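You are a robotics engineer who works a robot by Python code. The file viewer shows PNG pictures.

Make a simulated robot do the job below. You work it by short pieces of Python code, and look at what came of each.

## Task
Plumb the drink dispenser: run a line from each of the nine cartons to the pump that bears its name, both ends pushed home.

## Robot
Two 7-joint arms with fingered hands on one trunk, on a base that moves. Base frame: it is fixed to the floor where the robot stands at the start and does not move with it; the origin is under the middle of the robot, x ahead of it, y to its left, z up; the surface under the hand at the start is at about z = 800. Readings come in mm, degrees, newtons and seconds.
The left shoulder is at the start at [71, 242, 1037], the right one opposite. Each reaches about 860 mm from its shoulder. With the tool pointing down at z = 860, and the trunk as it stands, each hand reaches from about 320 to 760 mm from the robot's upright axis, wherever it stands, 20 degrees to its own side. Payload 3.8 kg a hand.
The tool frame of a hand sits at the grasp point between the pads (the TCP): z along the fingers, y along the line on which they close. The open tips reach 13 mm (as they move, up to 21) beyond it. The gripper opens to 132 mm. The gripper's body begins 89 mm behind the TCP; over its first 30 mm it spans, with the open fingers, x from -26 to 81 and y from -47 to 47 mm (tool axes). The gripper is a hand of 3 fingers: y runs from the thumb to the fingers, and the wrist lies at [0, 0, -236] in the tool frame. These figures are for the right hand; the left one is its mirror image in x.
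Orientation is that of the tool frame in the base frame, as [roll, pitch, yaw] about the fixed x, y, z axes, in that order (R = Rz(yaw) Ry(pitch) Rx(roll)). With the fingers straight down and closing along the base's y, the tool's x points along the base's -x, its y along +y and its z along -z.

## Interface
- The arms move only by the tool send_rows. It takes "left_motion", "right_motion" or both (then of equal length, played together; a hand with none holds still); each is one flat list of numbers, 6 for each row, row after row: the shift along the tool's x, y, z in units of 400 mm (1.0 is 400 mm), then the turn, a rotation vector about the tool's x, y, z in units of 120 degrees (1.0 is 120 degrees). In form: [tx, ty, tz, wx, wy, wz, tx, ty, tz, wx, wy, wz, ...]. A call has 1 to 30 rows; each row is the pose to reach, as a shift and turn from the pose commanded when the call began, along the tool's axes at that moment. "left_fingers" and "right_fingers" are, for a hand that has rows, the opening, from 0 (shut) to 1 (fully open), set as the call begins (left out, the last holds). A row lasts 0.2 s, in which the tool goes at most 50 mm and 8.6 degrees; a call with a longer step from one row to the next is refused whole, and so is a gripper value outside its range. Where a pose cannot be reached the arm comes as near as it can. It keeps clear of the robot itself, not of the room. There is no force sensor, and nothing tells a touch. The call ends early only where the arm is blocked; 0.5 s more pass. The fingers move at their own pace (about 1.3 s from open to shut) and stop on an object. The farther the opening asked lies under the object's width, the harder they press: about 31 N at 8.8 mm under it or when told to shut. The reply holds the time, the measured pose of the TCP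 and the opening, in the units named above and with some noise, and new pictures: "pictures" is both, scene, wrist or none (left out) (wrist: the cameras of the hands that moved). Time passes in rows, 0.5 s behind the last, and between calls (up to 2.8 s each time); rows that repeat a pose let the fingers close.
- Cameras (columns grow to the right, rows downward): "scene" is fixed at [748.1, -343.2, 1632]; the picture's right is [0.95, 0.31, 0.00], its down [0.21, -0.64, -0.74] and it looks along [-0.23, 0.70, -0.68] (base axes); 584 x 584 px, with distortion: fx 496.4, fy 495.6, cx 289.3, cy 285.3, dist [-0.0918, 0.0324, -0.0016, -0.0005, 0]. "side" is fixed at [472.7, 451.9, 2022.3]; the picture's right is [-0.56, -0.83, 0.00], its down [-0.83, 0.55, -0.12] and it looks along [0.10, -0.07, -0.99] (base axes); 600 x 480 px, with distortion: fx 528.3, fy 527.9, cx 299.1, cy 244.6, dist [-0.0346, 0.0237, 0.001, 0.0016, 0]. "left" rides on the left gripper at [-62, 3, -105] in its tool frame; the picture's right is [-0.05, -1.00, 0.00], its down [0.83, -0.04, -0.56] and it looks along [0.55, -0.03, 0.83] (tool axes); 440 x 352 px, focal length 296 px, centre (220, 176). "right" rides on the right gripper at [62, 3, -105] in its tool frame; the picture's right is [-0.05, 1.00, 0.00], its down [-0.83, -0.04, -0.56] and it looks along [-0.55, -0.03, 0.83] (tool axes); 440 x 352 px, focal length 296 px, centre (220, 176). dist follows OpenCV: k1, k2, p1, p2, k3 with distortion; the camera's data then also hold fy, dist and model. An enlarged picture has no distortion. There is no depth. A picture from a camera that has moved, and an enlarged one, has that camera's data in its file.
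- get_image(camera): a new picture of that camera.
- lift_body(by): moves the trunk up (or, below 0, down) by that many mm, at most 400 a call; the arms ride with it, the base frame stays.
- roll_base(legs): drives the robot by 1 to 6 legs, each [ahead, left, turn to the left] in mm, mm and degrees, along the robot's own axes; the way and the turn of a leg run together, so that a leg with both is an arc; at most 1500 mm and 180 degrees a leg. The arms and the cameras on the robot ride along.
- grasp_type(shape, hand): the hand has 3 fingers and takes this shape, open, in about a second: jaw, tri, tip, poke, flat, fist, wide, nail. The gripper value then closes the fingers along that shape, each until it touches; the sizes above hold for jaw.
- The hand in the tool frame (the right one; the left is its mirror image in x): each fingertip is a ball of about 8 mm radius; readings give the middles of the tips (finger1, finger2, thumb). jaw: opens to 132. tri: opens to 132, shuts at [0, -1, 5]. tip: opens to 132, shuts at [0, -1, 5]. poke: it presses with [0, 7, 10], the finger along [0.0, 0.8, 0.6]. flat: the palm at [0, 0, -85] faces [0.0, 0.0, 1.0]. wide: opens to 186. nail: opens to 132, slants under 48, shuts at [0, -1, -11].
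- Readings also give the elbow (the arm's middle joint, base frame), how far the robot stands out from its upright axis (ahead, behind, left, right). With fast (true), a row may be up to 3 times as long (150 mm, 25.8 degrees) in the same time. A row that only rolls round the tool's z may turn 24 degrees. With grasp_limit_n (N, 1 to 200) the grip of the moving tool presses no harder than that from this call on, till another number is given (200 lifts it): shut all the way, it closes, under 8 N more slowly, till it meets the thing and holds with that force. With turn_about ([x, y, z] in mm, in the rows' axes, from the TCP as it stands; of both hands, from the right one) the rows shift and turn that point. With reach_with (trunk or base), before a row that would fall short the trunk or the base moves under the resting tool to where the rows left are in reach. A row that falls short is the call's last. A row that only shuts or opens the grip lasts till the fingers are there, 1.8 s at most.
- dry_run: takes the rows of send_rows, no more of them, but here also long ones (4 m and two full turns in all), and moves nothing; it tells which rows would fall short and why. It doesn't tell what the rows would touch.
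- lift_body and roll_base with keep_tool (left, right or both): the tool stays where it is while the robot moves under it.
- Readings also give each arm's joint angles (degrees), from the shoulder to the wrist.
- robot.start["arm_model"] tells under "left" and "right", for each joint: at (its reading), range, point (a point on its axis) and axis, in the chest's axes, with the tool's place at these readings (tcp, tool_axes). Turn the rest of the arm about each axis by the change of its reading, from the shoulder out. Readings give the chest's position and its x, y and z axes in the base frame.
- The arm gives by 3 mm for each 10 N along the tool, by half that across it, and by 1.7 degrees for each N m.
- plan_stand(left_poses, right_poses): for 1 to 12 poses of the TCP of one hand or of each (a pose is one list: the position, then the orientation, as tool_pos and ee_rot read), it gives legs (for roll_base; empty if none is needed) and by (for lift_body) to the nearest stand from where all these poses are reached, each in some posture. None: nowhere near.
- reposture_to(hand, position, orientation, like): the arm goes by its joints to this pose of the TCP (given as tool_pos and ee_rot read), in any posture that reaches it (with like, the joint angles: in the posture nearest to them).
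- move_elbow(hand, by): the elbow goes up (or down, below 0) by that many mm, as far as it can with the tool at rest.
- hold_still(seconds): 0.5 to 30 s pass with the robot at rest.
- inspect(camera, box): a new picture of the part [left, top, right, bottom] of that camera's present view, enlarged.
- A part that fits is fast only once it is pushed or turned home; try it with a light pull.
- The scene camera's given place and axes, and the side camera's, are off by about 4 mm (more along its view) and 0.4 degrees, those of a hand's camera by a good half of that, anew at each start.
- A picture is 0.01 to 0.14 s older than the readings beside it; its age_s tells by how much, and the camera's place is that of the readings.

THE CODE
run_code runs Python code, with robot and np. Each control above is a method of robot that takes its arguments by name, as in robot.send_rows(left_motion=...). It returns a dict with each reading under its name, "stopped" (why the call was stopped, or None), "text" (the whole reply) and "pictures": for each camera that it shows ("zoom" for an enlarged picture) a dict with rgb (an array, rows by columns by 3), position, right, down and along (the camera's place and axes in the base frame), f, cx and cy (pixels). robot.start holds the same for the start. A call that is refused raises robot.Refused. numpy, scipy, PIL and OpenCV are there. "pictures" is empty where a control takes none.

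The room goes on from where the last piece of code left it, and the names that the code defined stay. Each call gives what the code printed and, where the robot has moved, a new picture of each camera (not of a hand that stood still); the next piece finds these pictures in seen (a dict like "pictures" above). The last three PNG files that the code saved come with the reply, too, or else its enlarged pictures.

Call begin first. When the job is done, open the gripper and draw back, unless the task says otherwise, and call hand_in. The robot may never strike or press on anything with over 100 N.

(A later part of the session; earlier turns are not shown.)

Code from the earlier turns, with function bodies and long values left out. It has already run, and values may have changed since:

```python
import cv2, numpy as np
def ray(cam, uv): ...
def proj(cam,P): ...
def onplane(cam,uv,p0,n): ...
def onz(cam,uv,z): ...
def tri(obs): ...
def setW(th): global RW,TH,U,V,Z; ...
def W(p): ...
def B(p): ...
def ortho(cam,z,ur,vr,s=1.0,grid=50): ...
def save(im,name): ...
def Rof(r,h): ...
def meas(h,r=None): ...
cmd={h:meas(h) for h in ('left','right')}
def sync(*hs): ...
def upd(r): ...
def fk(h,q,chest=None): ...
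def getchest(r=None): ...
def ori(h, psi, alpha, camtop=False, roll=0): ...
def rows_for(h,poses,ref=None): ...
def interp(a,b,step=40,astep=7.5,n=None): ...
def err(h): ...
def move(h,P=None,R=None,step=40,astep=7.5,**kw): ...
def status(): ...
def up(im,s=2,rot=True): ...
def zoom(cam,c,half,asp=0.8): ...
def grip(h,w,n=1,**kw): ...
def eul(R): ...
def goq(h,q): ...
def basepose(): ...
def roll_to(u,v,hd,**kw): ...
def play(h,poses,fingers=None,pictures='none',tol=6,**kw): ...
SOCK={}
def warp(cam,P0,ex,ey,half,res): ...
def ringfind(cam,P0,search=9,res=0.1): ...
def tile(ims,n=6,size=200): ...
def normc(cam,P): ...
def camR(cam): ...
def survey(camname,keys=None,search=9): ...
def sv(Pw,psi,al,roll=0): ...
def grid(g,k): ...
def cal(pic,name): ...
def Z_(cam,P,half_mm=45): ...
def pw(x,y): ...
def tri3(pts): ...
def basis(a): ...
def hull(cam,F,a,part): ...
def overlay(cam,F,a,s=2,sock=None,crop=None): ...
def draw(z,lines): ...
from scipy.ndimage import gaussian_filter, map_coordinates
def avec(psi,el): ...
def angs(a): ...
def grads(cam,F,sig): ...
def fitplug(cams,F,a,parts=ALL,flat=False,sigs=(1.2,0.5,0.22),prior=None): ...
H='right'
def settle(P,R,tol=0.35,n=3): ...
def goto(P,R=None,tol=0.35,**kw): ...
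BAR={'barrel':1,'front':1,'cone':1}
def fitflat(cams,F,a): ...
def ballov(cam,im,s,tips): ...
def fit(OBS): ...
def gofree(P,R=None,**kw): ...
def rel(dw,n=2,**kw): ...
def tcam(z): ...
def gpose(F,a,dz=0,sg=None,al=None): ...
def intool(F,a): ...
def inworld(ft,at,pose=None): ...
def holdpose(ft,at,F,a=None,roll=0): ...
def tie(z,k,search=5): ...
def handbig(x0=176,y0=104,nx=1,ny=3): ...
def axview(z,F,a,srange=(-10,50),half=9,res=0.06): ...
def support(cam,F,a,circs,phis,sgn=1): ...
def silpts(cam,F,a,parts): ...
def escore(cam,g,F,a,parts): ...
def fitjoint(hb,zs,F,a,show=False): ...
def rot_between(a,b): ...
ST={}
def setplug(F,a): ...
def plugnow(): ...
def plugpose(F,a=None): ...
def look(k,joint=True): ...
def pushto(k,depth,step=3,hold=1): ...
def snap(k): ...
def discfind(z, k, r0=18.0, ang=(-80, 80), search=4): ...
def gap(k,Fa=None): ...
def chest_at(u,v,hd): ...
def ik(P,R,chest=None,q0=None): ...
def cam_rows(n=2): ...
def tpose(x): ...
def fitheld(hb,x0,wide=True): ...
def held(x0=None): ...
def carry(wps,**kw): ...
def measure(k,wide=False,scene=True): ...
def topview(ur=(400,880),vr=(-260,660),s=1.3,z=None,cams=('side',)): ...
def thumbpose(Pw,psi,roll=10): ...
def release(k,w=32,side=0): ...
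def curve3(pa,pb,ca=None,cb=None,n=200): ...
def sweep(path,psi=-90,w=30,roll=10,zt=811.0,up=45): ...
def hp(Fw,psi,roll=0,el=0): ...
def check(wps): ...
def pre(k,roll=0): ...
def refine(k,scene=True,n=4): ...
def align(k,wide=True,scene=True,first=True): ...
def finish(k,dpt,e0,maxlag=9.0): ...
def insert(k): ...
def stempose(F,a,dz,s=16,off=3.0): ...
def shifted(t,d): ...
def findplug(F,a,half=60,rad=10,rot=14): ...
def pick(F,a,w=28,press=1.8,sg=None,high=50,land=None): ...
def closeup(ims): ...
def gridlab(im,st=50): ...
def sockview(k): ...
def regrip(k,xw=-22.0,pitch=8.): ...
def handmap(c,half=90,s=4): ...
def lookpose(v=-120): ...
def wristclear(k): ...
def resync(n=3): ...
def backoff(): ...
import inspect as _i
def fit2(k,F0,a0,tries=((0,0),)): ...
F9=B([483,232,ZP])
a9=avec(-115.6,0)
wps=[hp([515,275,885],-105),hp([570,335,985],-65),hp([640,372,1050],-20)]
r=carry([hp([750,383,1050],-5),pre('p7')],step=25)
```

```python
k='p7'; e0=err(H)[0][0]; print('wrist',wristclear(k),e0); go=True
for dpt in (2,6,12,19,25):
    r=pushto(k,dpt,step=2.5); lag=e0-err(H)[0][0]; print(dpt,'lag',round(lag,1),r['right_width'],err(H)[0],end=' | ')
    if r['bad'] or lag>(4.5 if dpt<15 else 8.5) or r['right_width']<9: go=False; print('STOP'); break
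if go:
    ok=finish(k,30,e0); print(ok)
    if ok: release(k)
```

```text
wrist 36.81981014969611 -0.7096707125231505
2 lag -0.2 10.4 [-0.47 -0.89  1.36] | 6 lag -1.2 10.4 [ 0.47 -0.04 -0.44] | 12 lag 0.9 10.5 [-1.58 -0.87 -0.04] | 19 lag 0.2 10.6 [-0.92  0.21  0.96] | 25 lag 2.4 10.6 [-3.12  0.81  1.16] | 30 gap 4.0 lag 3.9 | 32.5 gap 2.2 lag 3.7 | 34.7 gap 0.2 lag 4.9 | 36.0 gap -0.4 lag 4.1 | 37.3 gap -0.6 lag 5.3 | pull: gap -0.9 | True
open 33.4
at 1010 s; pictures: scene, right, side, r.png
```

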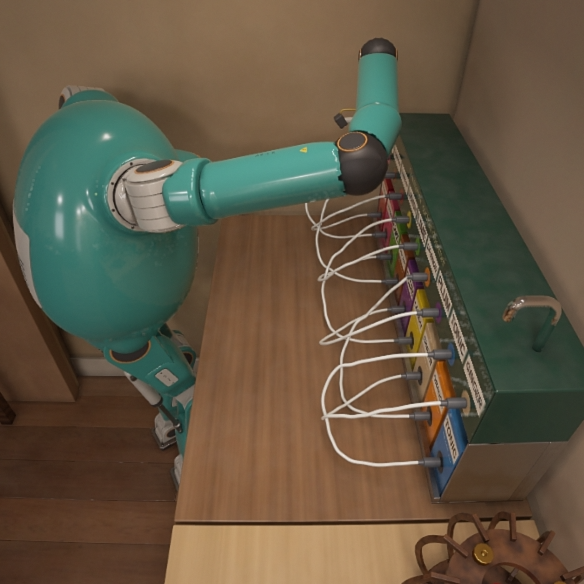

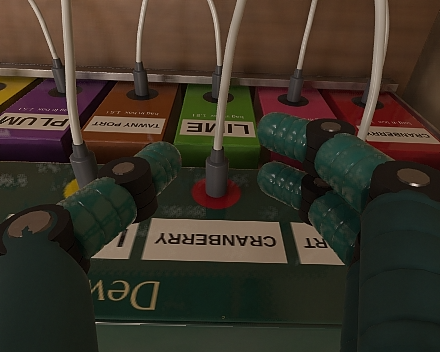

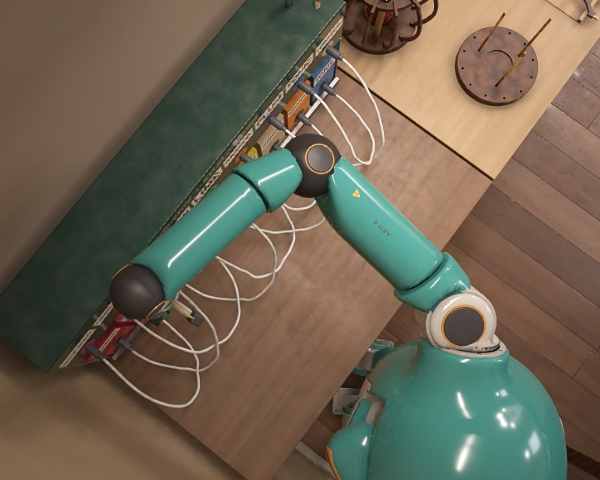

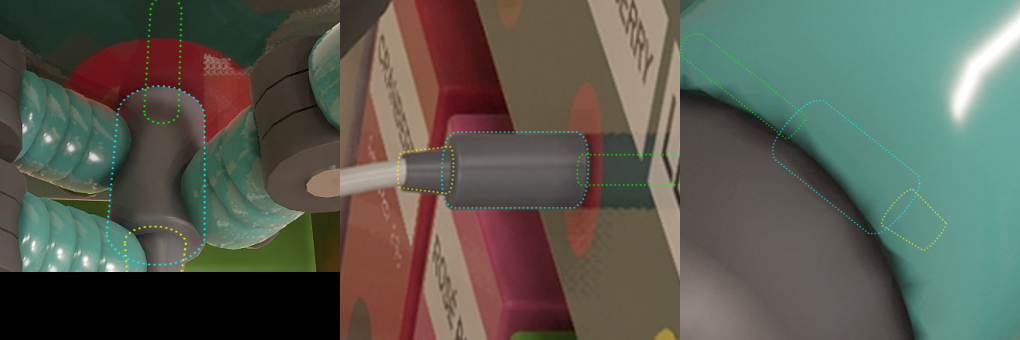

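```python
P=W(cmd[H][0]); carry([(B([720,P[1],1120]),ori(H,10,5))],step=40)
roll_to(120,220,0); resync()
print(W(cmd[H][0]))
carry([(B([480,-60,1100]),ori(H,-5,5))],step=45)
keys=[f'c{i}' for i in range(1,10)]+[f'p{i}' for i in range(1,10)]
ZS={};ZD={}
for k in keys:
    ZS[k]=Z_('scene',SOCK[k]-U*15,30); ZD[k]=Z_('side',SOCK[k]-U*15,30)
def gapof(z,k,parts):
    g=grads(z,SOCK[k],0.25); best=None
    d=SOCK[k]-z['position']; d/=np.linalg.norm(d); n=np.cross(d,U); n/=np.linalg.norm(n)
    for t in np.arange(-1.5,1.6,0.25):
        for u in np.arange(-6,2.1,0.1):
            s=escore(z,g,SOCK[k]+U*u+n*t,U,parts)
            if best is None or s>best[0]: best=(s,-u,t)
    return np.round(best,2)
for k in keys: print(k,'scene',gapof(ZS[k],k,BAR),'side',gapof(ZD[k],k,BAR))
save(tile([overlay(ZS[k],SOCK[k],U,3,crop=(SOCK[k]-15*U,32)) for k in keys[:9]],3,330),'f1.png')
save(tile([overlay(ZS[k],SOCK[k],U,3,crop=(SOCK[k]-15*U,32)) for k in keys[9:]],3,330),'f2.png')
```

```text
roll None [120.8  217.92   0.  ] [482.0, 280.0, 377.0, 495.0]
[ 564.62   34.93 1125.97]
c1 scene [ 1.58 -0.6   0.  ] side [ 1.81 -1.1  -0.25]
c2 scene [ 1.48 -1.1   0.  ] side [ 1.84 -1.3  -0.25]
c3 scene [ 1.4  -1.3   0.25] side [ 1.83 -1.3   0.25]
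c4 scene [ 1.42 -1.2   0.25] side [ 1.87 -1.2   0.25]
c5 scene [ 1.46 -1.4   0.75] side [ 1.88 -1.4   0.5 ]
c6 scene [ 1.41 -1.   -0.25] side [ 1.67 -1.3  -0.25]
c7 scene [ 1.42 -1.1   0.  ] side [ 1.76 -1.2  -0.25]
c8 scene [ 1.47 -1.5   0.  ] side [ 1.76 -1.4   0.  ]
c9 scene [ 1.5  -1.   -0.25] side [ 1.68 -0.9  -0.5 ]
p1 scene [ 1.78  0.2  -0.25] side [ 1.89 -0.4  -0.25]
p2 scene [1.79 0.   0.25] side [ 1.83  0.1  -0.25]
p3 scene [1.86 0.4  0.25] side [ 1.92 -0.1  -0.25]
p4 scene [ 1.86 -0.3   0.  ] side [ 2.    0.2  -0.25]
p5 scene [1.8 0.2 0. ] side [ 1.84  0.3  -0.25]
p6 scene [ 1.75 -0.2   0.25] side [1.94 0.   0.  ]
p7 scene [1.82 0.   0.25] side [ 1.92 -0.1   0.25]
p8 scene [ 1.64  0.1  -0.25] side [ 1.9   0.1  -0.25]
p9 scene [1.71 0.1  0.25] side [ 1.77 -0.1   0.  ]
at 1017 s; pictures: scene, right, left, side, f1.png, f2.png
```

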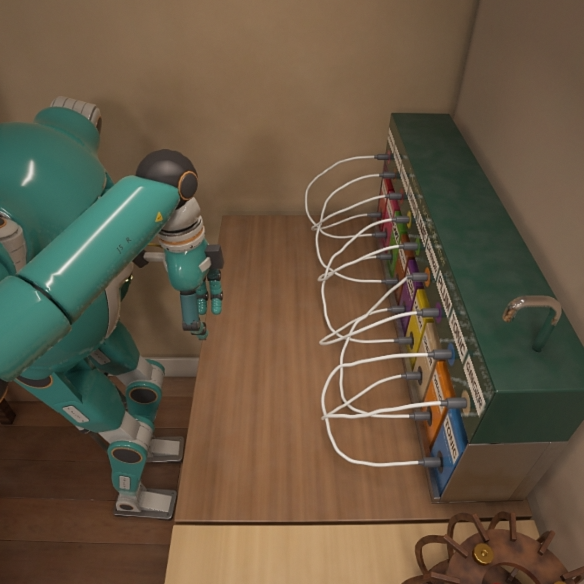

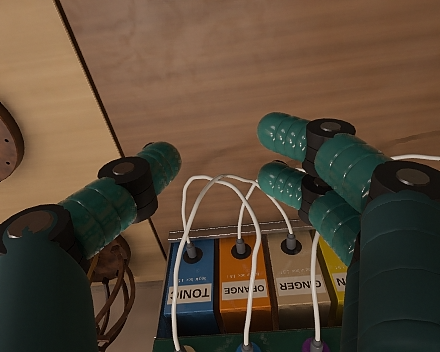

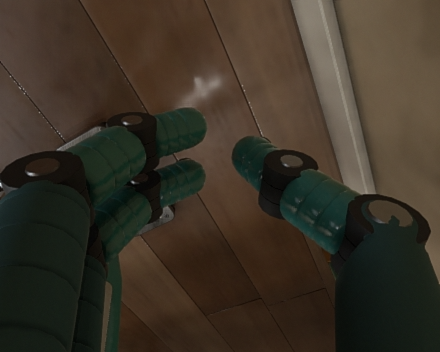

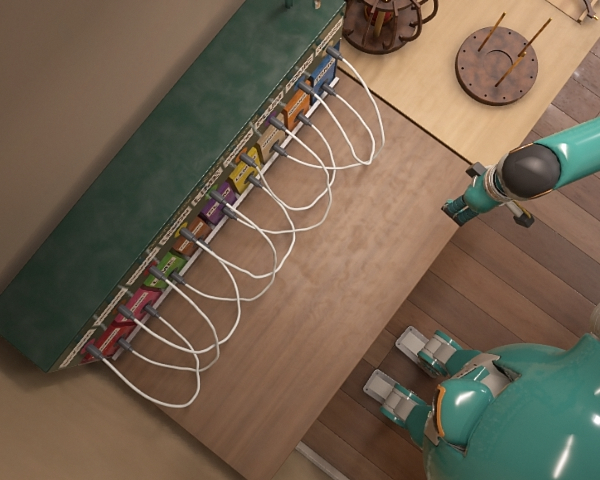

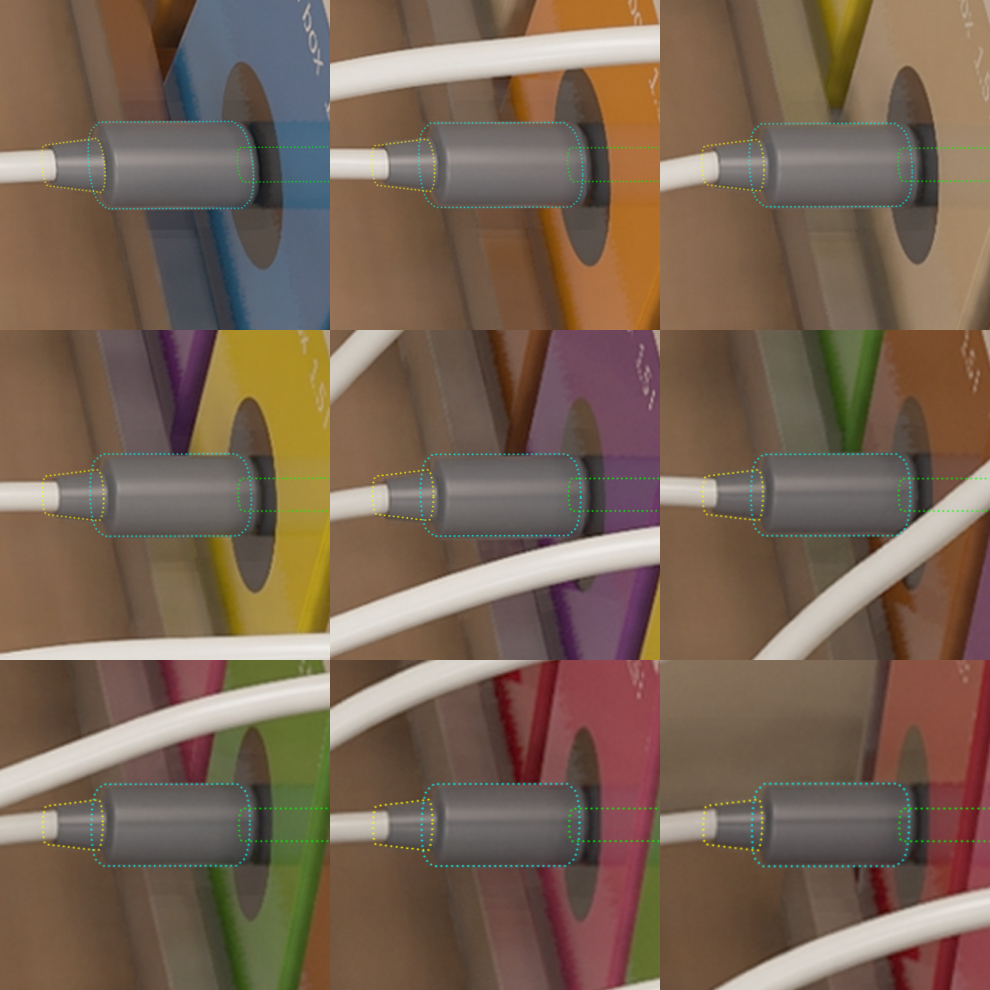

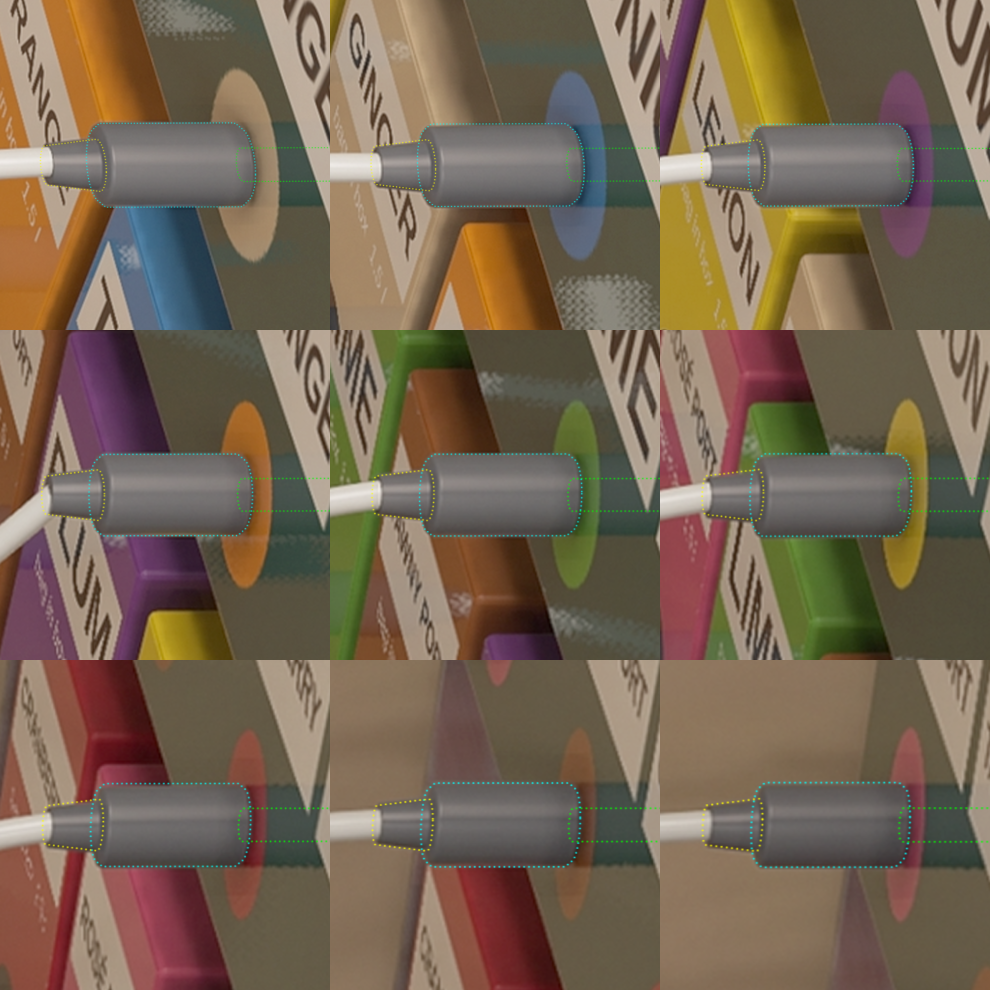

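```python
z1=robot.inspect(camera='side',box=[200,30,400,250])['pictures']['zoom']['rgb']
z2=robot.inspect(camera='side',box=[60,170,320,420])['pictures']['zoom']['rgb']
z3=robot.inspect(camera='scene',box=[300,290,500,490])['pictures']['zoom']['rgb']
z4=robot.inspect(camera='scene',box=[290,140,450,300])['pictures']['zoom']['rgb']
rs=lambda im,h: cv2.resize(im,(int(im.shape[1]*h/im.shape[0]),h),interpolation=cv2.INTER_CUBIC)
save(np.hstack([rs(z1,700),rs(z2,700)]),'g1.png'); save(np.hstack([rs(z3,700),rs(z4,700)]),'g2.png')
```

```text
at 1017 s; pictures: g1.png, g2.png
```

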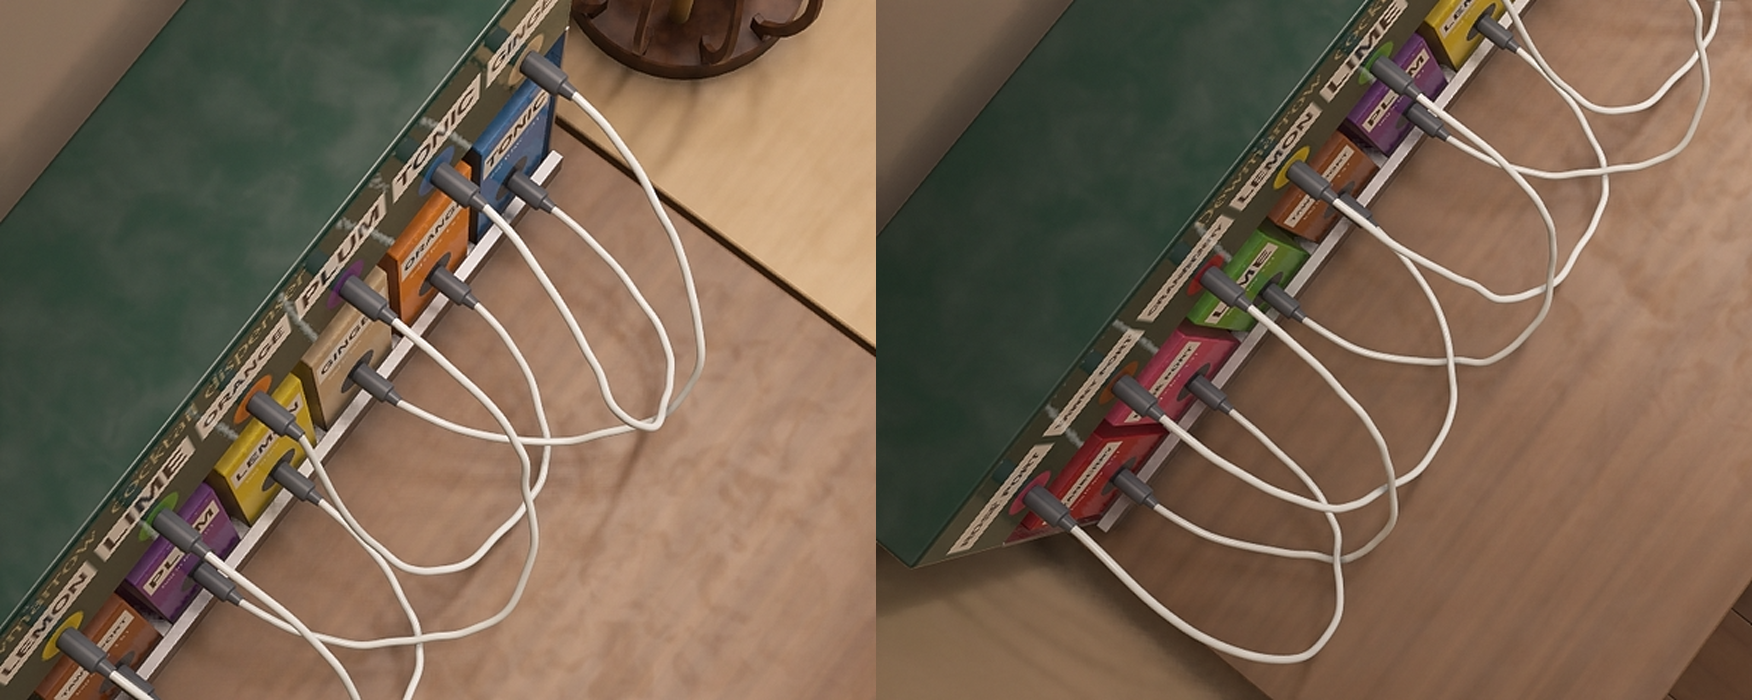

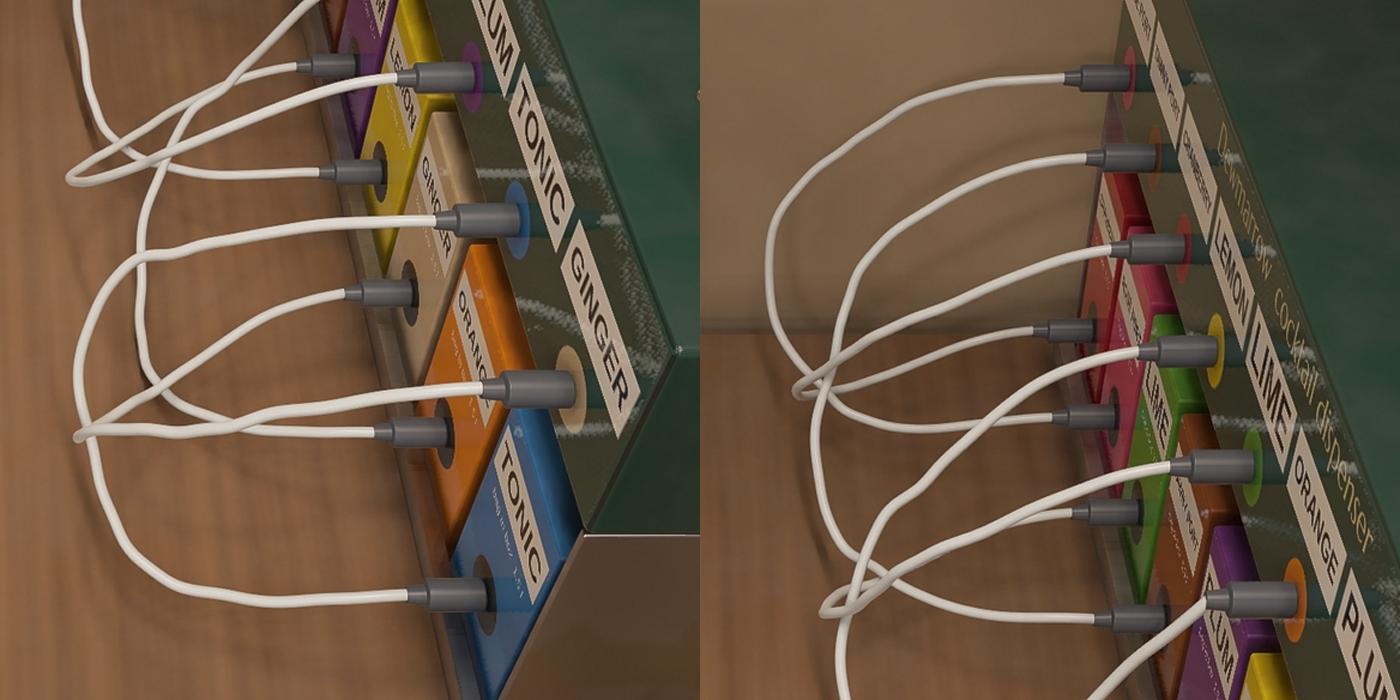

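```python
carry([(B([440,-20,1090]),ori(H,-5,5))],step=40)
grip(H,100,n=3)
roll_to(20,180,0); resync()
r=upd(robot.send_rows(left_motion=[0.]*18,left_fingers=0.45,pictures='none')); print(r['stopped'],r['left_width'],r['right_width'])
robot.hold_still(seconds=8)
for k in keys:
    print(k,gapof(Z_('scene',SOCK[k]-U*15,30),k,BAR)[1],end=' | ')
rows=[]
for n in ('scene','side'):
    a_=robot.start['pictures'][n]['rgb']; b_=robot.get_image(camera=n)['pictures'][n]['rgb']
    im=np.hstack([a_,b_]); rows.append(cv2.resize(im,(1200,int(im.shape[0]*1200/im.shape[1]))))
save(np.vstack(rows),'cmp.png'); status()
```

```text
roll None [ 17.98 176.92  -0.1 ] [350.0, 280.0, 377.0, 573.0]
None 59.0 99.6
c1 -0.6 | c2 -1.1 | c3 -1.3 | c4 -1.2 | c5 -1.4 | c6 -1.0 | c7 -1.1 | c8 -1.5 | c9 -1.0 | p1 0.2 | p2 0.0 | p3 0.4 | p4 -0.4 | p5 0.2 | p6 -0.2 | p7 0.0 | p8 0.1 | p9 0.1 | t 1025.2 base [-40.6, 173.0, 18.8] chest [-45.5, 175.9, 1174.7] trunk [-470.0, 11.0] out [351.0, 280.0, 389.0, 572.0]
left W [-91.95 503.53 328.9 ] rot [-177.9, 3.0, -8.5] w 59.0 q [-8.4, 5.5, 4.0, 15.9, -81.6, 3.7, -40.6] elbowW [-44.4  456.28 859.5 ] err (array([-0.28,  0.1 ,  0.  ]), np.float64(0.09999999999999994))
right W [ 341.77  -57.61 1097.2 ] rot [180.0, 5.0, -166.1] w 99.6 q [96.6, 87.4, -55.6, 133.5, 113.0, -95.9, -13.4] elbowW [ 207.71 -326.91 1283.8 ] err (array([-0.05, -0.26,  0.5 ]), np.float64(0.09999999999999652))
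at 1033 s; pictures: scene, right, left, side, cmp.png
```

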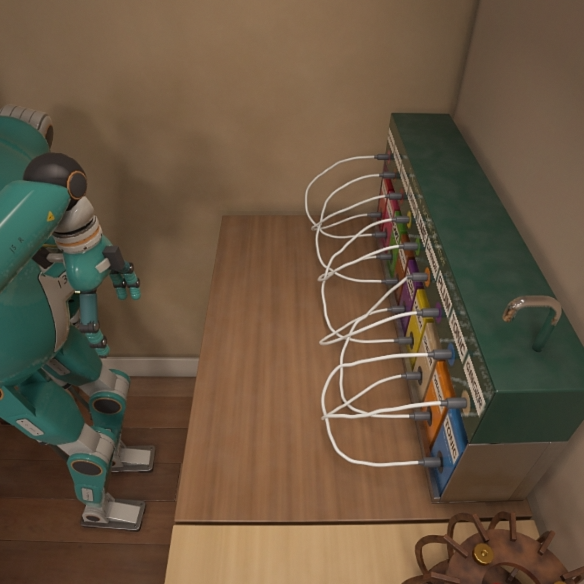

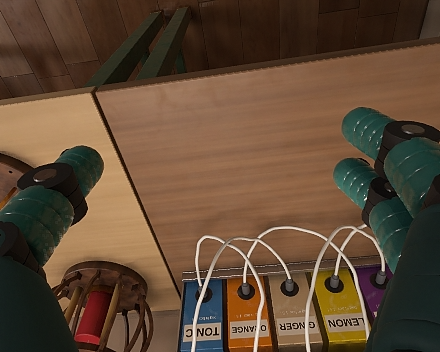

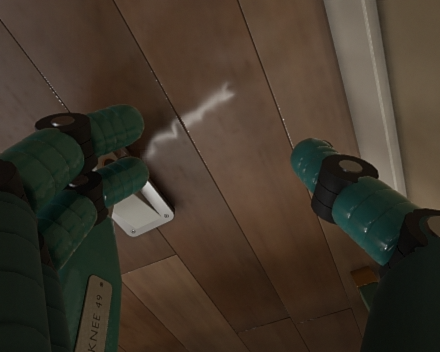

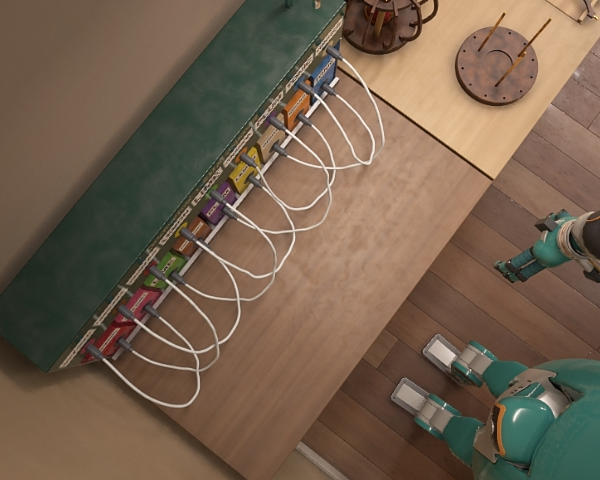

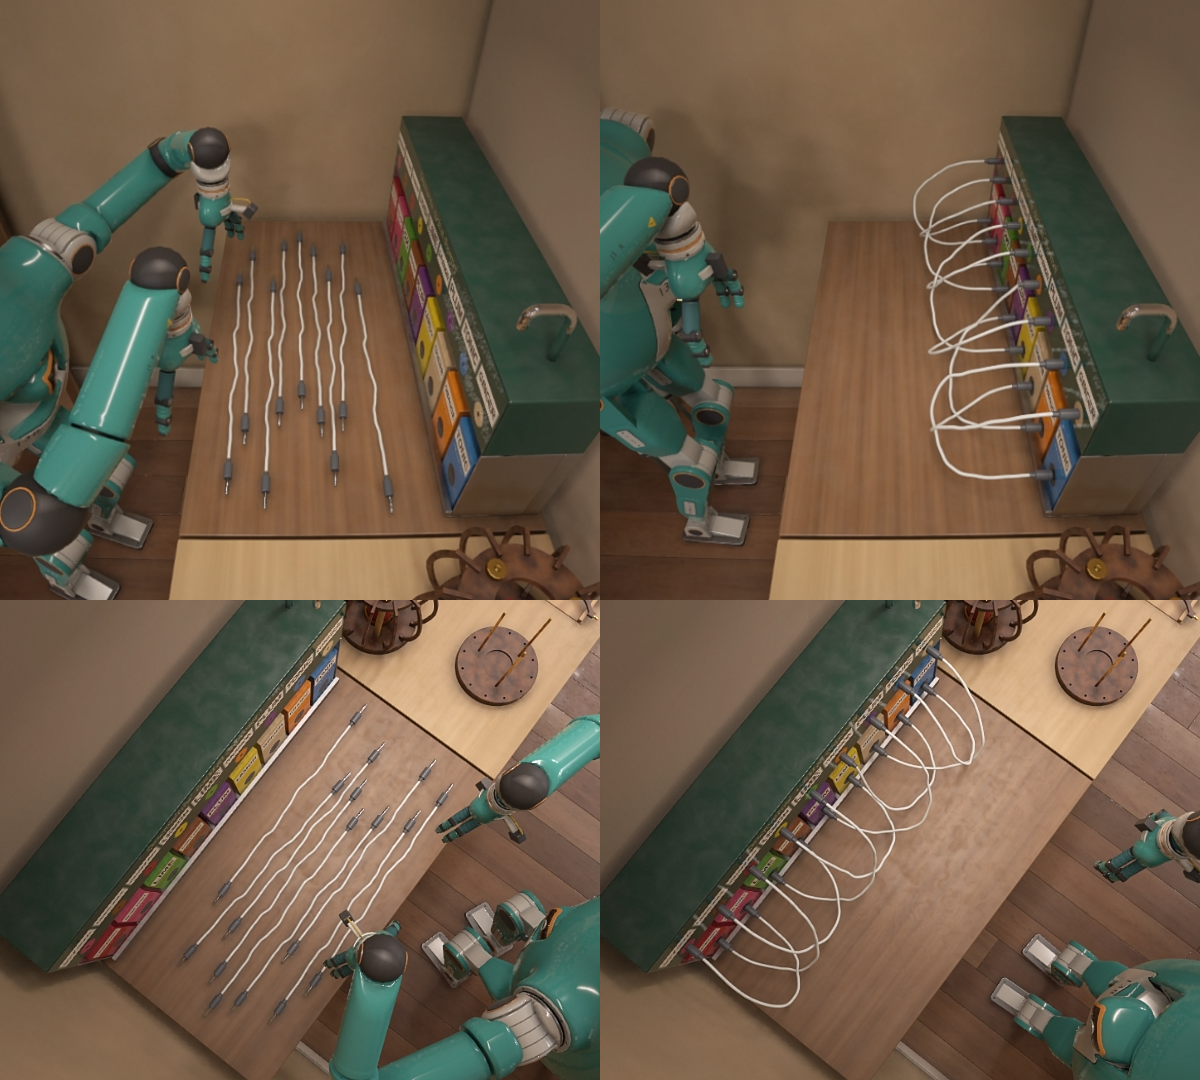

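```python
def localgap(z,k):
    g=grads(z,SOCK[k],0.2); d=SOCK[k]-z['position']; d/=np.linalg.norm(d); n=np.cross(d,U); n/=np.linalg.norm(n)
    m=np.cross(n,U); th=np.radians(np.r_[np.linspace(-50,50,21),np.linspace(130,230,21)])
    N=np.cos(th)[:,None]*n+np.sin(th)[:,None]*m; best=None
    for u in np.arange(-2,3.5,0.1):
        for t in np.arange(-1.5,1.6,0.25):
            Pq=SOCK[k]+U*u+n*t+18.95*N; p=proj(z,Pq); T=np.cross(N,U); tt=proj(z,Pq+0.1*T)-p; tt/=np.linalg.norm(tt,axis=1)[:,None]; nn=np.c_[-tt[:,1],tt[:,0]]
            v=np.stack([map_coordinates(g[0][c],[p[:,1],p[:,0]],order=1)*nn[:,0]+map_coordinates(g[1][c],[p[:,1],p[:,0]],order=1)*nn[:,1] for c in range(3)])
            s=np.log1p(np.minimum(np.sqrt((v**2).sum(0)),40)/6).mean()
            if best is None or s>best[0]: best=(s,u)
    return round(best[1]+gapof(z,k,BAR)[1],2)
for k in keys:
    print(k,localgap(Z_('scene',SOCK[k]-U*12,30),k),localgap(Z_('side',SOCK[k]-U*12,30),k),end=' | ')
save(tile([overlay(Z_('scene',SOCK[k]-U*8,22),None,U,3,crop=(SOCK[k]-8*U,24)) for k in ('c1','c2','c8','c9')],4,300),'x.png')
```

```text
c1 1.2 0.8 | c2 0.8 0.7 | c3 0.2 0.4 | c4 0.3 0.4 | c5 0.4 0.3 | c6 0.4 0.5 | c7 0.7 0.7 | c8 0.3 0.5 | c9 0.8 0.4 | p1 0.8 -0.1 | p2 0.7 0.3 | p3 0.4 0.4 | p4 0.1 0.4 | p5 0.8 0.4 | p6 0.3 0.4 | p7 0.5 0.2 | p8 0.6 0.6 | p9 0.6 0.5 |
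at 1033 s; pictures: x.png
```

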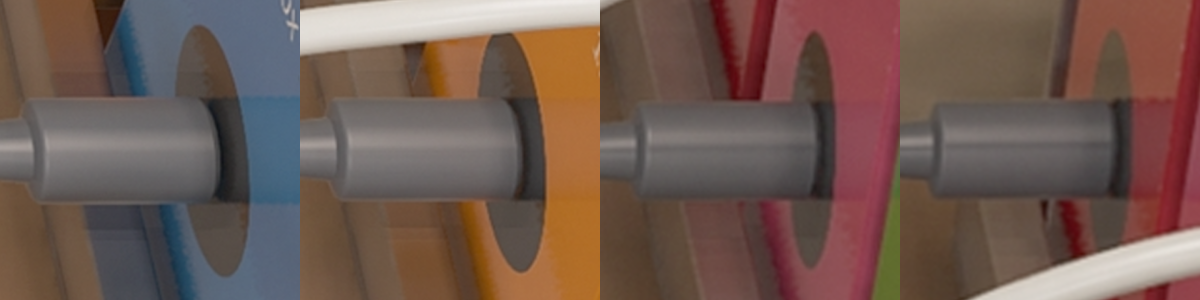

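```python
def avgz(cam,P,half,n=5):
    zs=[Z_(cam,P,half) for _ in range(n)]
    z=dict(zs[0]); z['rgb']=np.mean([q['rgb'].astype(np.float32) for q in zs],0); return z
def rect(z,k,res=0.06,ur=(-34,12),tr=(-14,14)):
    d=SOCK[k]-z['position']; d/=np.linalg.norm(d); n=np.cross(d,U); n/=np.linalg.norm(n)
    us=np.arange(*ur,res); ts=np.arange(*tr,res); UU,TT=np.meshgrid(us,ts)
    p=proj(z,(SOCK[k]+UU[...,None]*U+TT[...,None]*n).reshape(-1,3)).reshape(*UU.shape,2).astype(np.float32)
    im=cv2.remap(z['rgb'].astype(np.float32),p[...,0],p[...,1],cv2.INTER_CUBIC)
    im=np.clip((im-25)/(150-25),0,1)**0.8*255
    return im.astype(np.uint8), np.degrees(np.arcsin(d@U))
rows=[]
for k in ('c1','c2','c3','c4'):
    row=[]
    for cam in ('scene','side'):
        z=avgz(cam,SOCK[k]-U*10,24); im,ang=rect(z,k,res=0.08); print(k,cam,round(ang,1),end=' | ')
        im=np.ascontiguousarray(im)
        for u in (-27,1.2): x=int((u+34)/0.08); im[:40,x]=(0,255,0); im[-40:,x]=(0,255,0)
        row.append(im)
    rows.append(np.hstack(row))
save(np.vstack(rows),'x.png')
```

```text
c1 scene 16.4 | c1 side 12.1 | c2 scene 15.7 | c2 side 12.4 | c3 scene 14.9 | c3 side 12.6 | c4 scene 14.1 | c4 side 12.8 |
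at 1033 s; pictures: x.png
```

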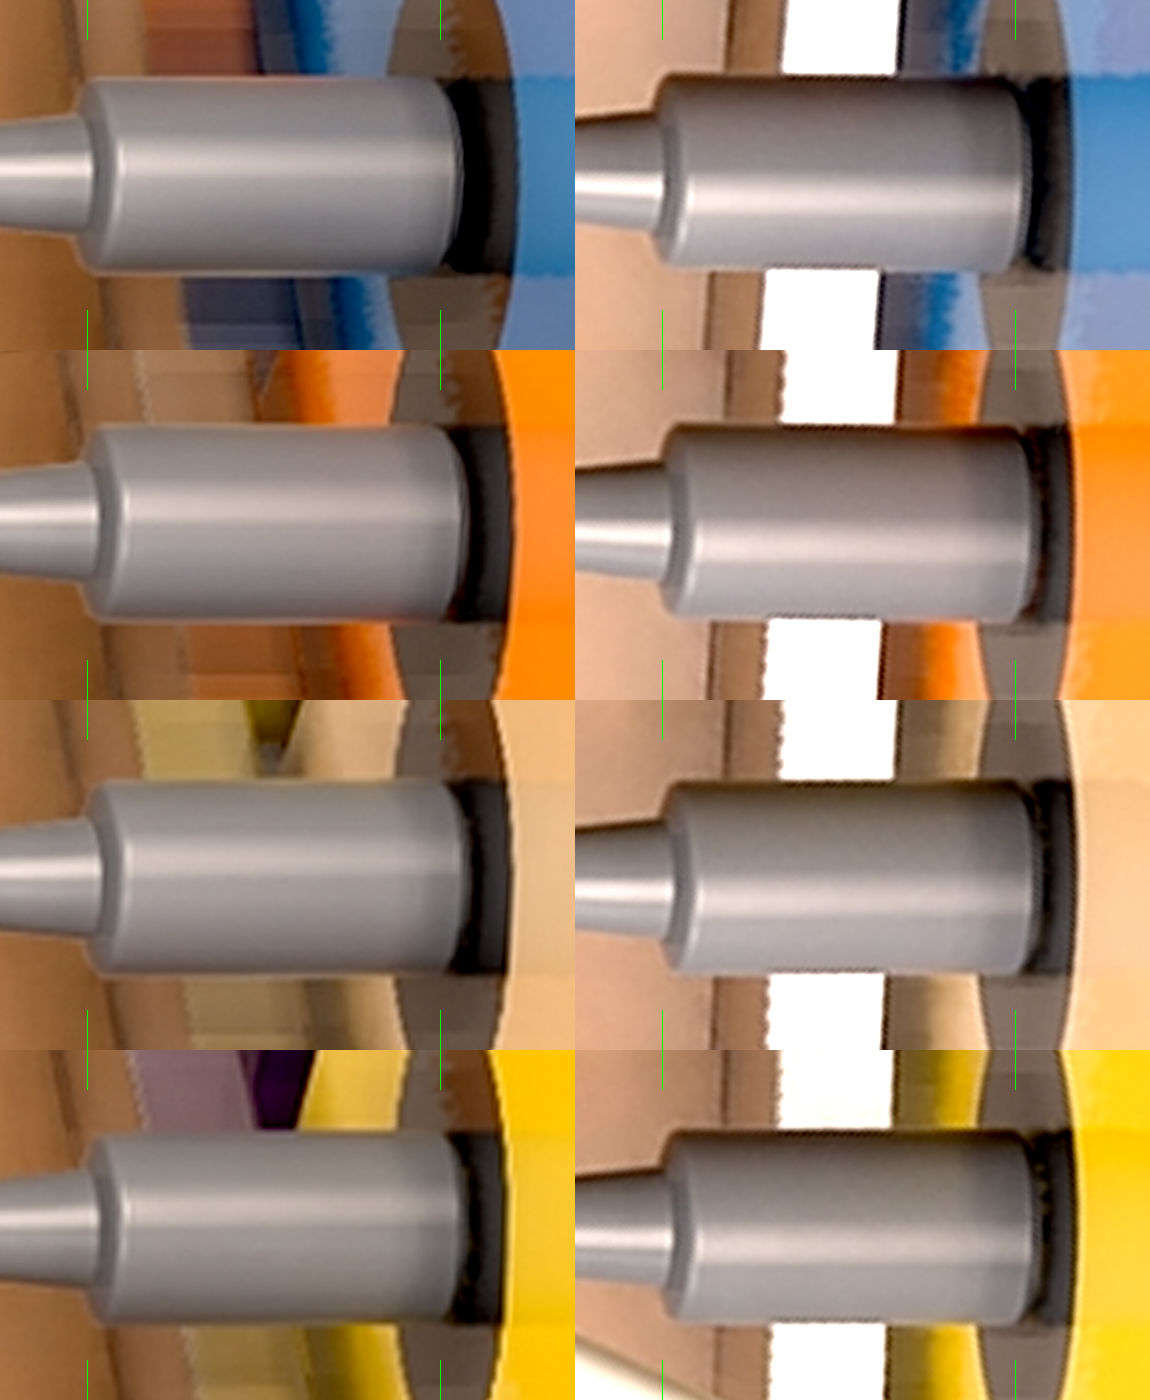

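```python
cs=cal(robot.get_image(camera='scene')['pictures']['scene'],'scene'); cd=cal(robot.get_image(camera='side')['pictures']['side'],'side')
z1=cal(robot.inspect(camera='scene',box=[390,440,584,584])['pictures']['zoom'],'scene')
z2=cal(robot.inspect(camera='side',box=[310,0,450,110])['pictures']['zoom'],'side')
print(z1['rgb'].shape,z2['rgb'].shape)
save(z1['rgb'],'l1.png'); save(z2['rgb'],'l2.png')
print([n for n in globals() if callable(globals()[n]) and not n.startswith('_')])
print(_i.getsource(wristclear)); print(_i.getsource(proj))
```

```text
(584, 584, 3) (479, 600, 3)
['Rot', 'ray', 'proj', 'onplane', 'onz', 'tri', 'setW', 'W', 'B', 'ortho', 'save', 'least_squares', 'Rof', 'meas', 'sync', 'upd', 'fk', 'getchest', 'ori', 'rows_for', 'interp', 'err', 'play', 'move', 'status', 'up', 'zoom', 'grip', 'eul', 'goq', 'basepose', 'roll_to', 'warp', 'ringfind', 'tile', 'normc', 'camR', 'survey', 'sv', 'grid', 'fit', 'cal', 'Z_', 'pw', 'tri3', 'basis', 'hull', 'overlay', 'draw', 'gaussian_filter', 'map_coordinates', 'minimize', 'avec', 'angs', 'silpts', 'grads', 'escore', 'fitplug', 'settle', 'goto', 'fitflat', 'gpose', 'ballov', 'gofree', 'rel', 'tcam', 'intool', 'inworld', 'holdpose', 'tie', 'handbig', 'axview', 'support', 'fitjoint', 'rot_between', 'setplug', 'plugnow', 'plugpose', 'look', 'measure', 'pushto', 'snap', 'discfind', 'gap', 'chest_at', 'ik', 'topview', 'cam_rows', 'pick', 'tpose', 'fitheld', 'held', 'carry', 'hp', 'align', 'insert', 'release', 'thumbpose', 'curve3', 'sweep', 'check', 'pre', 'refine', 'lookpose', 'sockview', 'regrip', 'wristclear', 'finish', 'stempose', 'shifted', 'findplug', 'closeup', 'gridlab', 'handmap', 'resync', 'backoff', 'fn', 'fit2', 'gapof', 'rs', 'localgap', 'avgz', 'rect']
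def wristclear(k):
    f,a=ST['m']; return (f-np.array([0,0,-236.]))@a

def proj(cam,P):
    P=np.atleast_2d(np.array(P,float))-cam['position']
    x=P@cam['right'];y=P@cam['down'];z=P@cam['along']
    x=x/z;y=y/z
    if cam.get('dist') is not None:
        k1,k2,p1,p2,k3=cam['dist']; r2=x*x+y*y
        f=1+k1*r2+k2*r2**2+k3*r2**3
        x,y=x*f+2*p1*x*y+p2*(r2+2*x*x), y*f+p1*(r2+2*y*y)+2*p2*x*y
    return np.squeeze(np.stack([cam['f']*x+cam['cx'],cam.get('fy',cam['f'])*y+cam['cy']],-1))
at 1033 s; pictures: l1.png, l2.png
```

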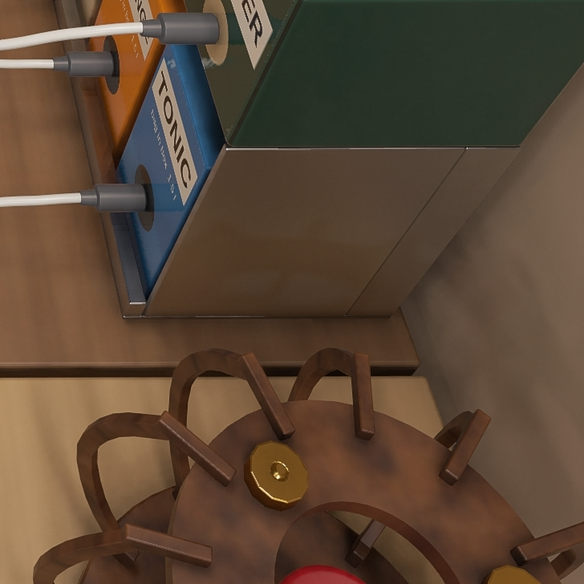

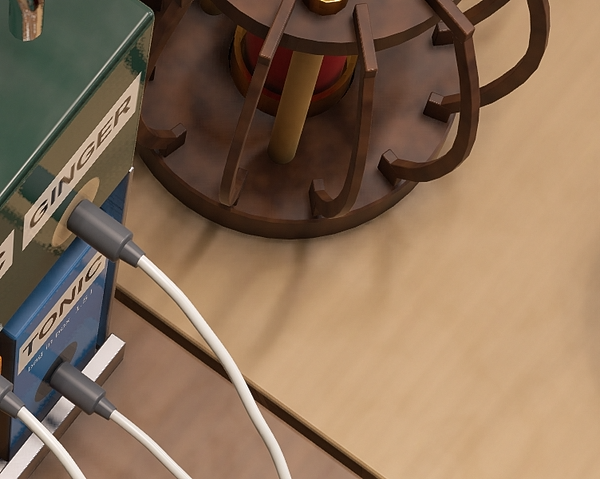

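```python
def tri2(c1,p1,c2,p2):
    d1=ray(c1,*p1) if True else None; d2=ray(c2,*p2)
    d1=np.array(d1)/np.linalg.norm(d1); d2=np.array(d2)/np.linalg.norm(d2)
    A=np.c_[d1,-d2]; t=np.linalg.lstsq(A,c2['position']-c1['position'],rcond=None)[0]
    P1=c1['position']+t[0]*d1; P2=c2['position']+t[1]*d2
    return W((P1+P2)/2),round(float(np.linalg.norm(P1-P2)),1)
try:
    for p1,p2 in [((278,468),(327,-3)),((165,415),(369,70)),((247,357),(270,55)),((130,533),(468,33))]:
        print(tri2(z1,p1,z2,p2))
    for p in [(245,232),(330,230),(420,175),(160,185)]: print(W(onz(z2,*p,815)))
except Exception as e: print('ERR',e)
```

```text
ERR ray() takes 2 positional arguments but 3 were given
at 1033 s; pictures: none, as the robot has not moved
```

```python
LP=[]
for p1,p2 in [((278,468),(327,-3)),((165,415),(369,70)),((247,357),(270,55)),((130,533),(468,33))]:
    P_,e=tri([(z1,p1),(z2,p2)]); print(W(P_),np.round(e,1)); LP.append(P_)
for p in [(245,232),(330,230),(420,175),(160,185)]: print('base',W(onz(z2,p,815)))
# GINGER and TONIC hoses near column 1
za=cal(robot.inspect(camera='scene',box=[310,340,490,490])['pictures']['zoom'],'scene')
zb=cal(robot.inspect(camera='side',box=[290,35,410,185])['pictures']['zoom'],'side')
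save(za['rgb'],'l1.png'); save(zb['rgb'],'l2.png')
```

```text
[ 844.16 -356.82  980.04] [2.7 2.7]
[ 801.76 -335.92  983.09] [0.1 0.1]
[ 844.78 -311.66  984.89] [0.4 0.4]
[ 775.38 -382.29  981.55] [0.6 0.6]
base [ 833.65 -313.26  815.  ]
base [ 796.3  -343.51  815.  ]
base [ 775.38 -401.07  815.  ]
base [ 888.59 -306.39  815.  ]
at 1033 s; pictures: l1.png, l2.png
```

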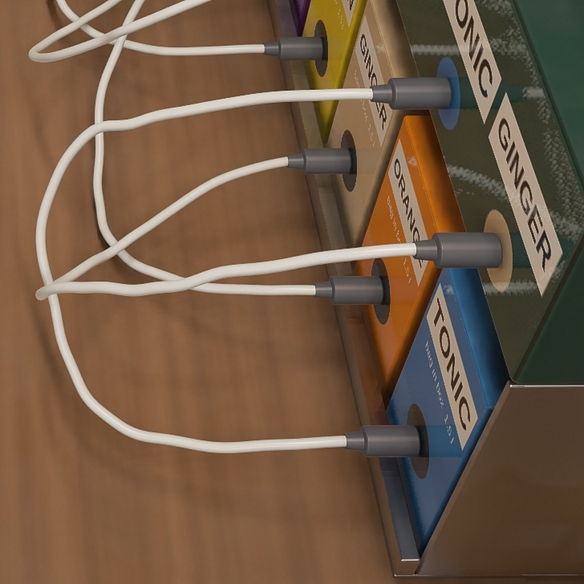

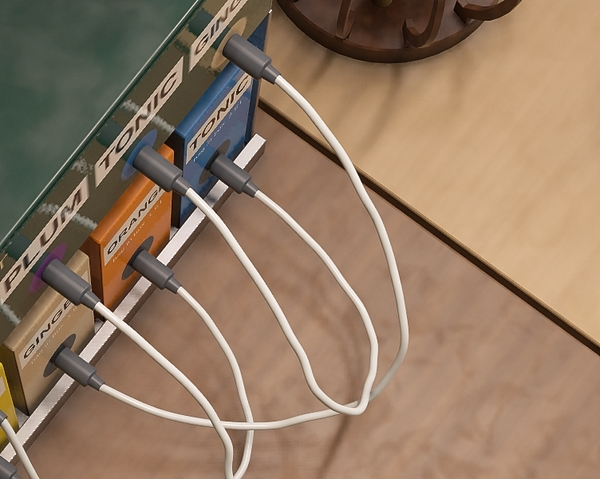

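```python
k='c1'; pit=np.radians(13); at=np.array([-np.cos(pit),-0.05,np.sin(pit)]); at/=np.linalg.norm(at)
ft=np.array([-22.,-1.6,4.4+22*np.sin(pit)])
TG=holdpose(ft,at,SOCK[k]+U*0.7,roll=25); Pg,Rg=TG
print('TCP',W(Pg),'wrist',W(Pg+Rg@[0,0,-236]),'cam',W(Pg+Rg@[62,3,-105]))
ca=curve3([(415,250),(330,256),(250,268),(190,283),(120,291),(60,290)],[(278,80),(320,125),(355,180),(385,240),(402,300),(404,350),(380,390)],za,zb); print(ca.round(0))
cb=curve3([(345,441),(280,447),(220,447),(140,435),(90,400),(60,340)],[(257,193),(300,232),(335,272),(365,315),(374,350),(368,395)],za,zb); print(cb.round(0))
bar1=curve3([(247,360),(215,355),(190,368),(180,400),(180,450)],[(270,55),(255,90),(240,130),(228,170),(226,200)],z1,z2); print(bar1.round(0))
bar2=curve3([(165,418),(125,420),(95,432),(85,470),(100,510)],[(369,70),(366,110),(362,160),(350,195),(330,210)],z1,z2); print(bar2.round(0))
for st in [(240,40,0),(240,0,-5),(220,60,-10)]:
    print(st); q=None
    for d in (260,120,0):
        q,e,dd,el=ik(Pg-Rg[:,2]*d,Rg,chest_at(*st),q); print('  ',q.round(0),round(e,1),round(dd),el.round(0))
```

```text
TCP [ 834.53 -168.55  859.38] wrist [ 781.5  -266.96 1067.23] cam [ 750.45 -206.53  939.18]
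[[ 820. -167. 1033.    1.]
 [ 784. -164. 1023.    0.]
 [ 751. -157. 1004.    0.]
 [ 725. -152.  983.    0.]
 [ 695. -140.  957.    0.]
 [ 668. -121.  928.    0.]]
[[ 820. -167.  855.    0.]
 [ 787. -166.  848.    0.]
 [ 757. -163.  841.    0.]
 [ 715. -152.  834.    0.]
 [ 689. -134.  839.    0.]
 [ 673. -107.  856.    0.]]
[[ 845. -312.  983.    0.]
 [ 843. -297.  950.    0.]
 [ 842. -289.  914.    0.]
 [ 842. -293.  885.    0.]
 [ 847. -306.  851.    0.]]
[[ 802. -337.  982.    0.]
 [ 792. -328.  954.    0.]
 [ 785. -322.  922.    0.]
 [ 786. -328.  889.    1.]
 [ 792. -342.  878.    0.]]
(240, 40, 0)
   [ 80.  83. -53.  86. 114. -79. -66.] 0.0 493 [ 446. -467. 1231.]
   [ 73.  72. -59.  87. 105. -66. -63.] 0.0 492 [ 484. -444. 1176.]
   [ 70.  59. -64.  77.  97. -57. -63.] 0.0 521 [ 519. -401. 1119.]
(240, 0, -5)
   [ 86.  72. -54.  85. 109. -80. -60.] 0.0 497 [ 457. -490. 1222.]
   [ 78.  60. -60.  83. 100. -67. -58.] 0.0 502 [ 492. -460. 1164.]
   [ 74.  47. -65.  72.  93. -59. -61.] 0.0 536 [ 522. -410. 1109.]
(220, 60, -10)
   [ 90.  62. -56.  66. 109. -86. -74.] 0.0 553 [ 437. -414. 1219.]
   [ 82.  52. -60.  65. 103. -73. -73.] 0.0 554 [ 464. -386. 1160.]
   [ 78.  39. -63.  53.  99. -64. -78.] 0.0 582 [ 492. -332. 1108.]
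at 1033 s; pictures: none, as the robot has not moved
```

```python
z3=cal(robot.inspect(camera='side',box=[440,0,600,128])['pictures']['zoom'],'side'); save(z3['rgb'],'l1.png')
for b,t in [((479,52),(500,14)),((497,85),(550,19))]:
    Pb=onz(cd,b,825); o,d=ray(cd,t); s=((Pb-o)[:2]@d[:2])/(d[:2]@d[:2]); print('rod',W(Pb),'top',W(o+s*d))
print('disc',W(onz(cd,(497,66),825)))
for st in [(240,100,0),(240,150,-8),(230,130,-15),(240,110,-10)]:
    print(st); q=None
    for d in (260,120,0):
        q,e,dd,el=ik(Pg-Rg[:,2]*d,Rg,chest_at(*st),q); print('  ',q.round(0),round(e,1),round(dd),el.round(0))
```

```text
rod [ 621.38 -474.83  825.  ] top [ 631.19 -474.3   981.35]
rod [ 539.61 -432.82  825.  ] top [ 547.29 -433.29 1106.6 ]
disc [ 566.88 -472.19  825.  ]
(240, 100, 0)
   [ 78.  85. -53.  78. 117. -83. -76.] 0.0 518 [ 433. -414. 1233.]
   [ 71.  76. -57.  81. 110. -68. -73.] 0.0 510 [ 467. -398. 1180.]
   [ 67.  63. -62.  73. 103. -58. -73.] 0.0 533 [ 503. -360. 1124.]
(240, 150, -8)
   [ 86.  71. -54.  59. 112. -90. -86.] 0.0 568 [ 435. -348. 1221.]
   [ 77.  63. -57.  64. 108. -76. -84.] 0.0 558 [ 456. -333. 1164.]
   [ 72.  50. -60.  55. 104. -66. -86.] 0.0 577 [ 486. -292. 1111.]
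(230, 130, -15)
   [ 94.  55. -57.  48. 109. -91. -89.] 0.0 591 [ 436. -333. 1224.]
   [ 84.  47. -59.  51. 105. -78. -87.] 0.0 586 [ 456. -313. 1162.]
   [ 81.  33. -62.  37. 103. -69. -93.] 0.0 607 [ 486. -255. 1112.]
(240, 110, -10)
   [ 87.  67. -54.  65. 111. -88. -80.] 0.0 555 [ 434. -382. 1219.]
   [ 79.  58. -58.  67. 105. -74. -78.] 0.0 550 [ 459. -362. 1161.]
   [ 75.  46. -61.  57. 101. -65. -81.] 0.0 573 [ 489. -317. 1108.]
at 1033 s; pictures: l1.png
```

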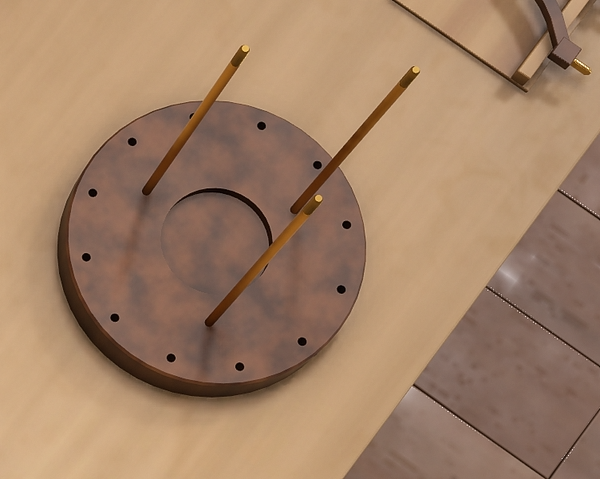

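```python
grip(H,27,n=2)
r=upd(robot.send_rows(left_motion=[0.]*18,left_fingers=0.08,pictures='none'))
roll_to(238,118,-4); resync()
print(W(cmd[H][0]))
r=carry([(B([690,-240,1115]),Rg),(Pg-Rg[:,2]*250,Rg)],step=30); print(r['bad'])
if not r['bad']:
    r=carry([(Pg-Rg[:,2]*150,Rg)],step=15); print(r['bad'])
status()
```

```text
roll None [239.43 121.07  -3.7 ] [351.0, 280.0, 377.0, 572.0]
[ 543.86 -135.72 1101.57]
False
False
t 1046.3 base [187.5, 192.1, 15.2] chest [179.6, 193.3, 1175.3] trunk [-470.0, 11.0] out [600.0, 280.0, 377.0, 549.0]
left W [146.36 452.8  328.5 ] rot [-177.9, 3.0, -12.3] w 10.4 q [-8.4, 5.4, 4.0, 15.9, -81.6, 3.7, -40.7] elbowW [190.49 404.19 855.3 ] err (array([ 0.38, -0.13,  0.  ]), np.float64(0.22360677504512758))
right W [ 798.74 -232.25  992.1 ] rot [154.7, 13.0, -164.0] w 26.8 q [77.1, 72.4, -59.7, 73.6, 111.9, -73.0, -78.2] elbowW [ 451.08 -378.62 1192.1 ] err (array([-2.09, -1.15,  0.61]), np.float64(0.03798956473191863))
at 1046 s; pictures: scene, right, left, side
```

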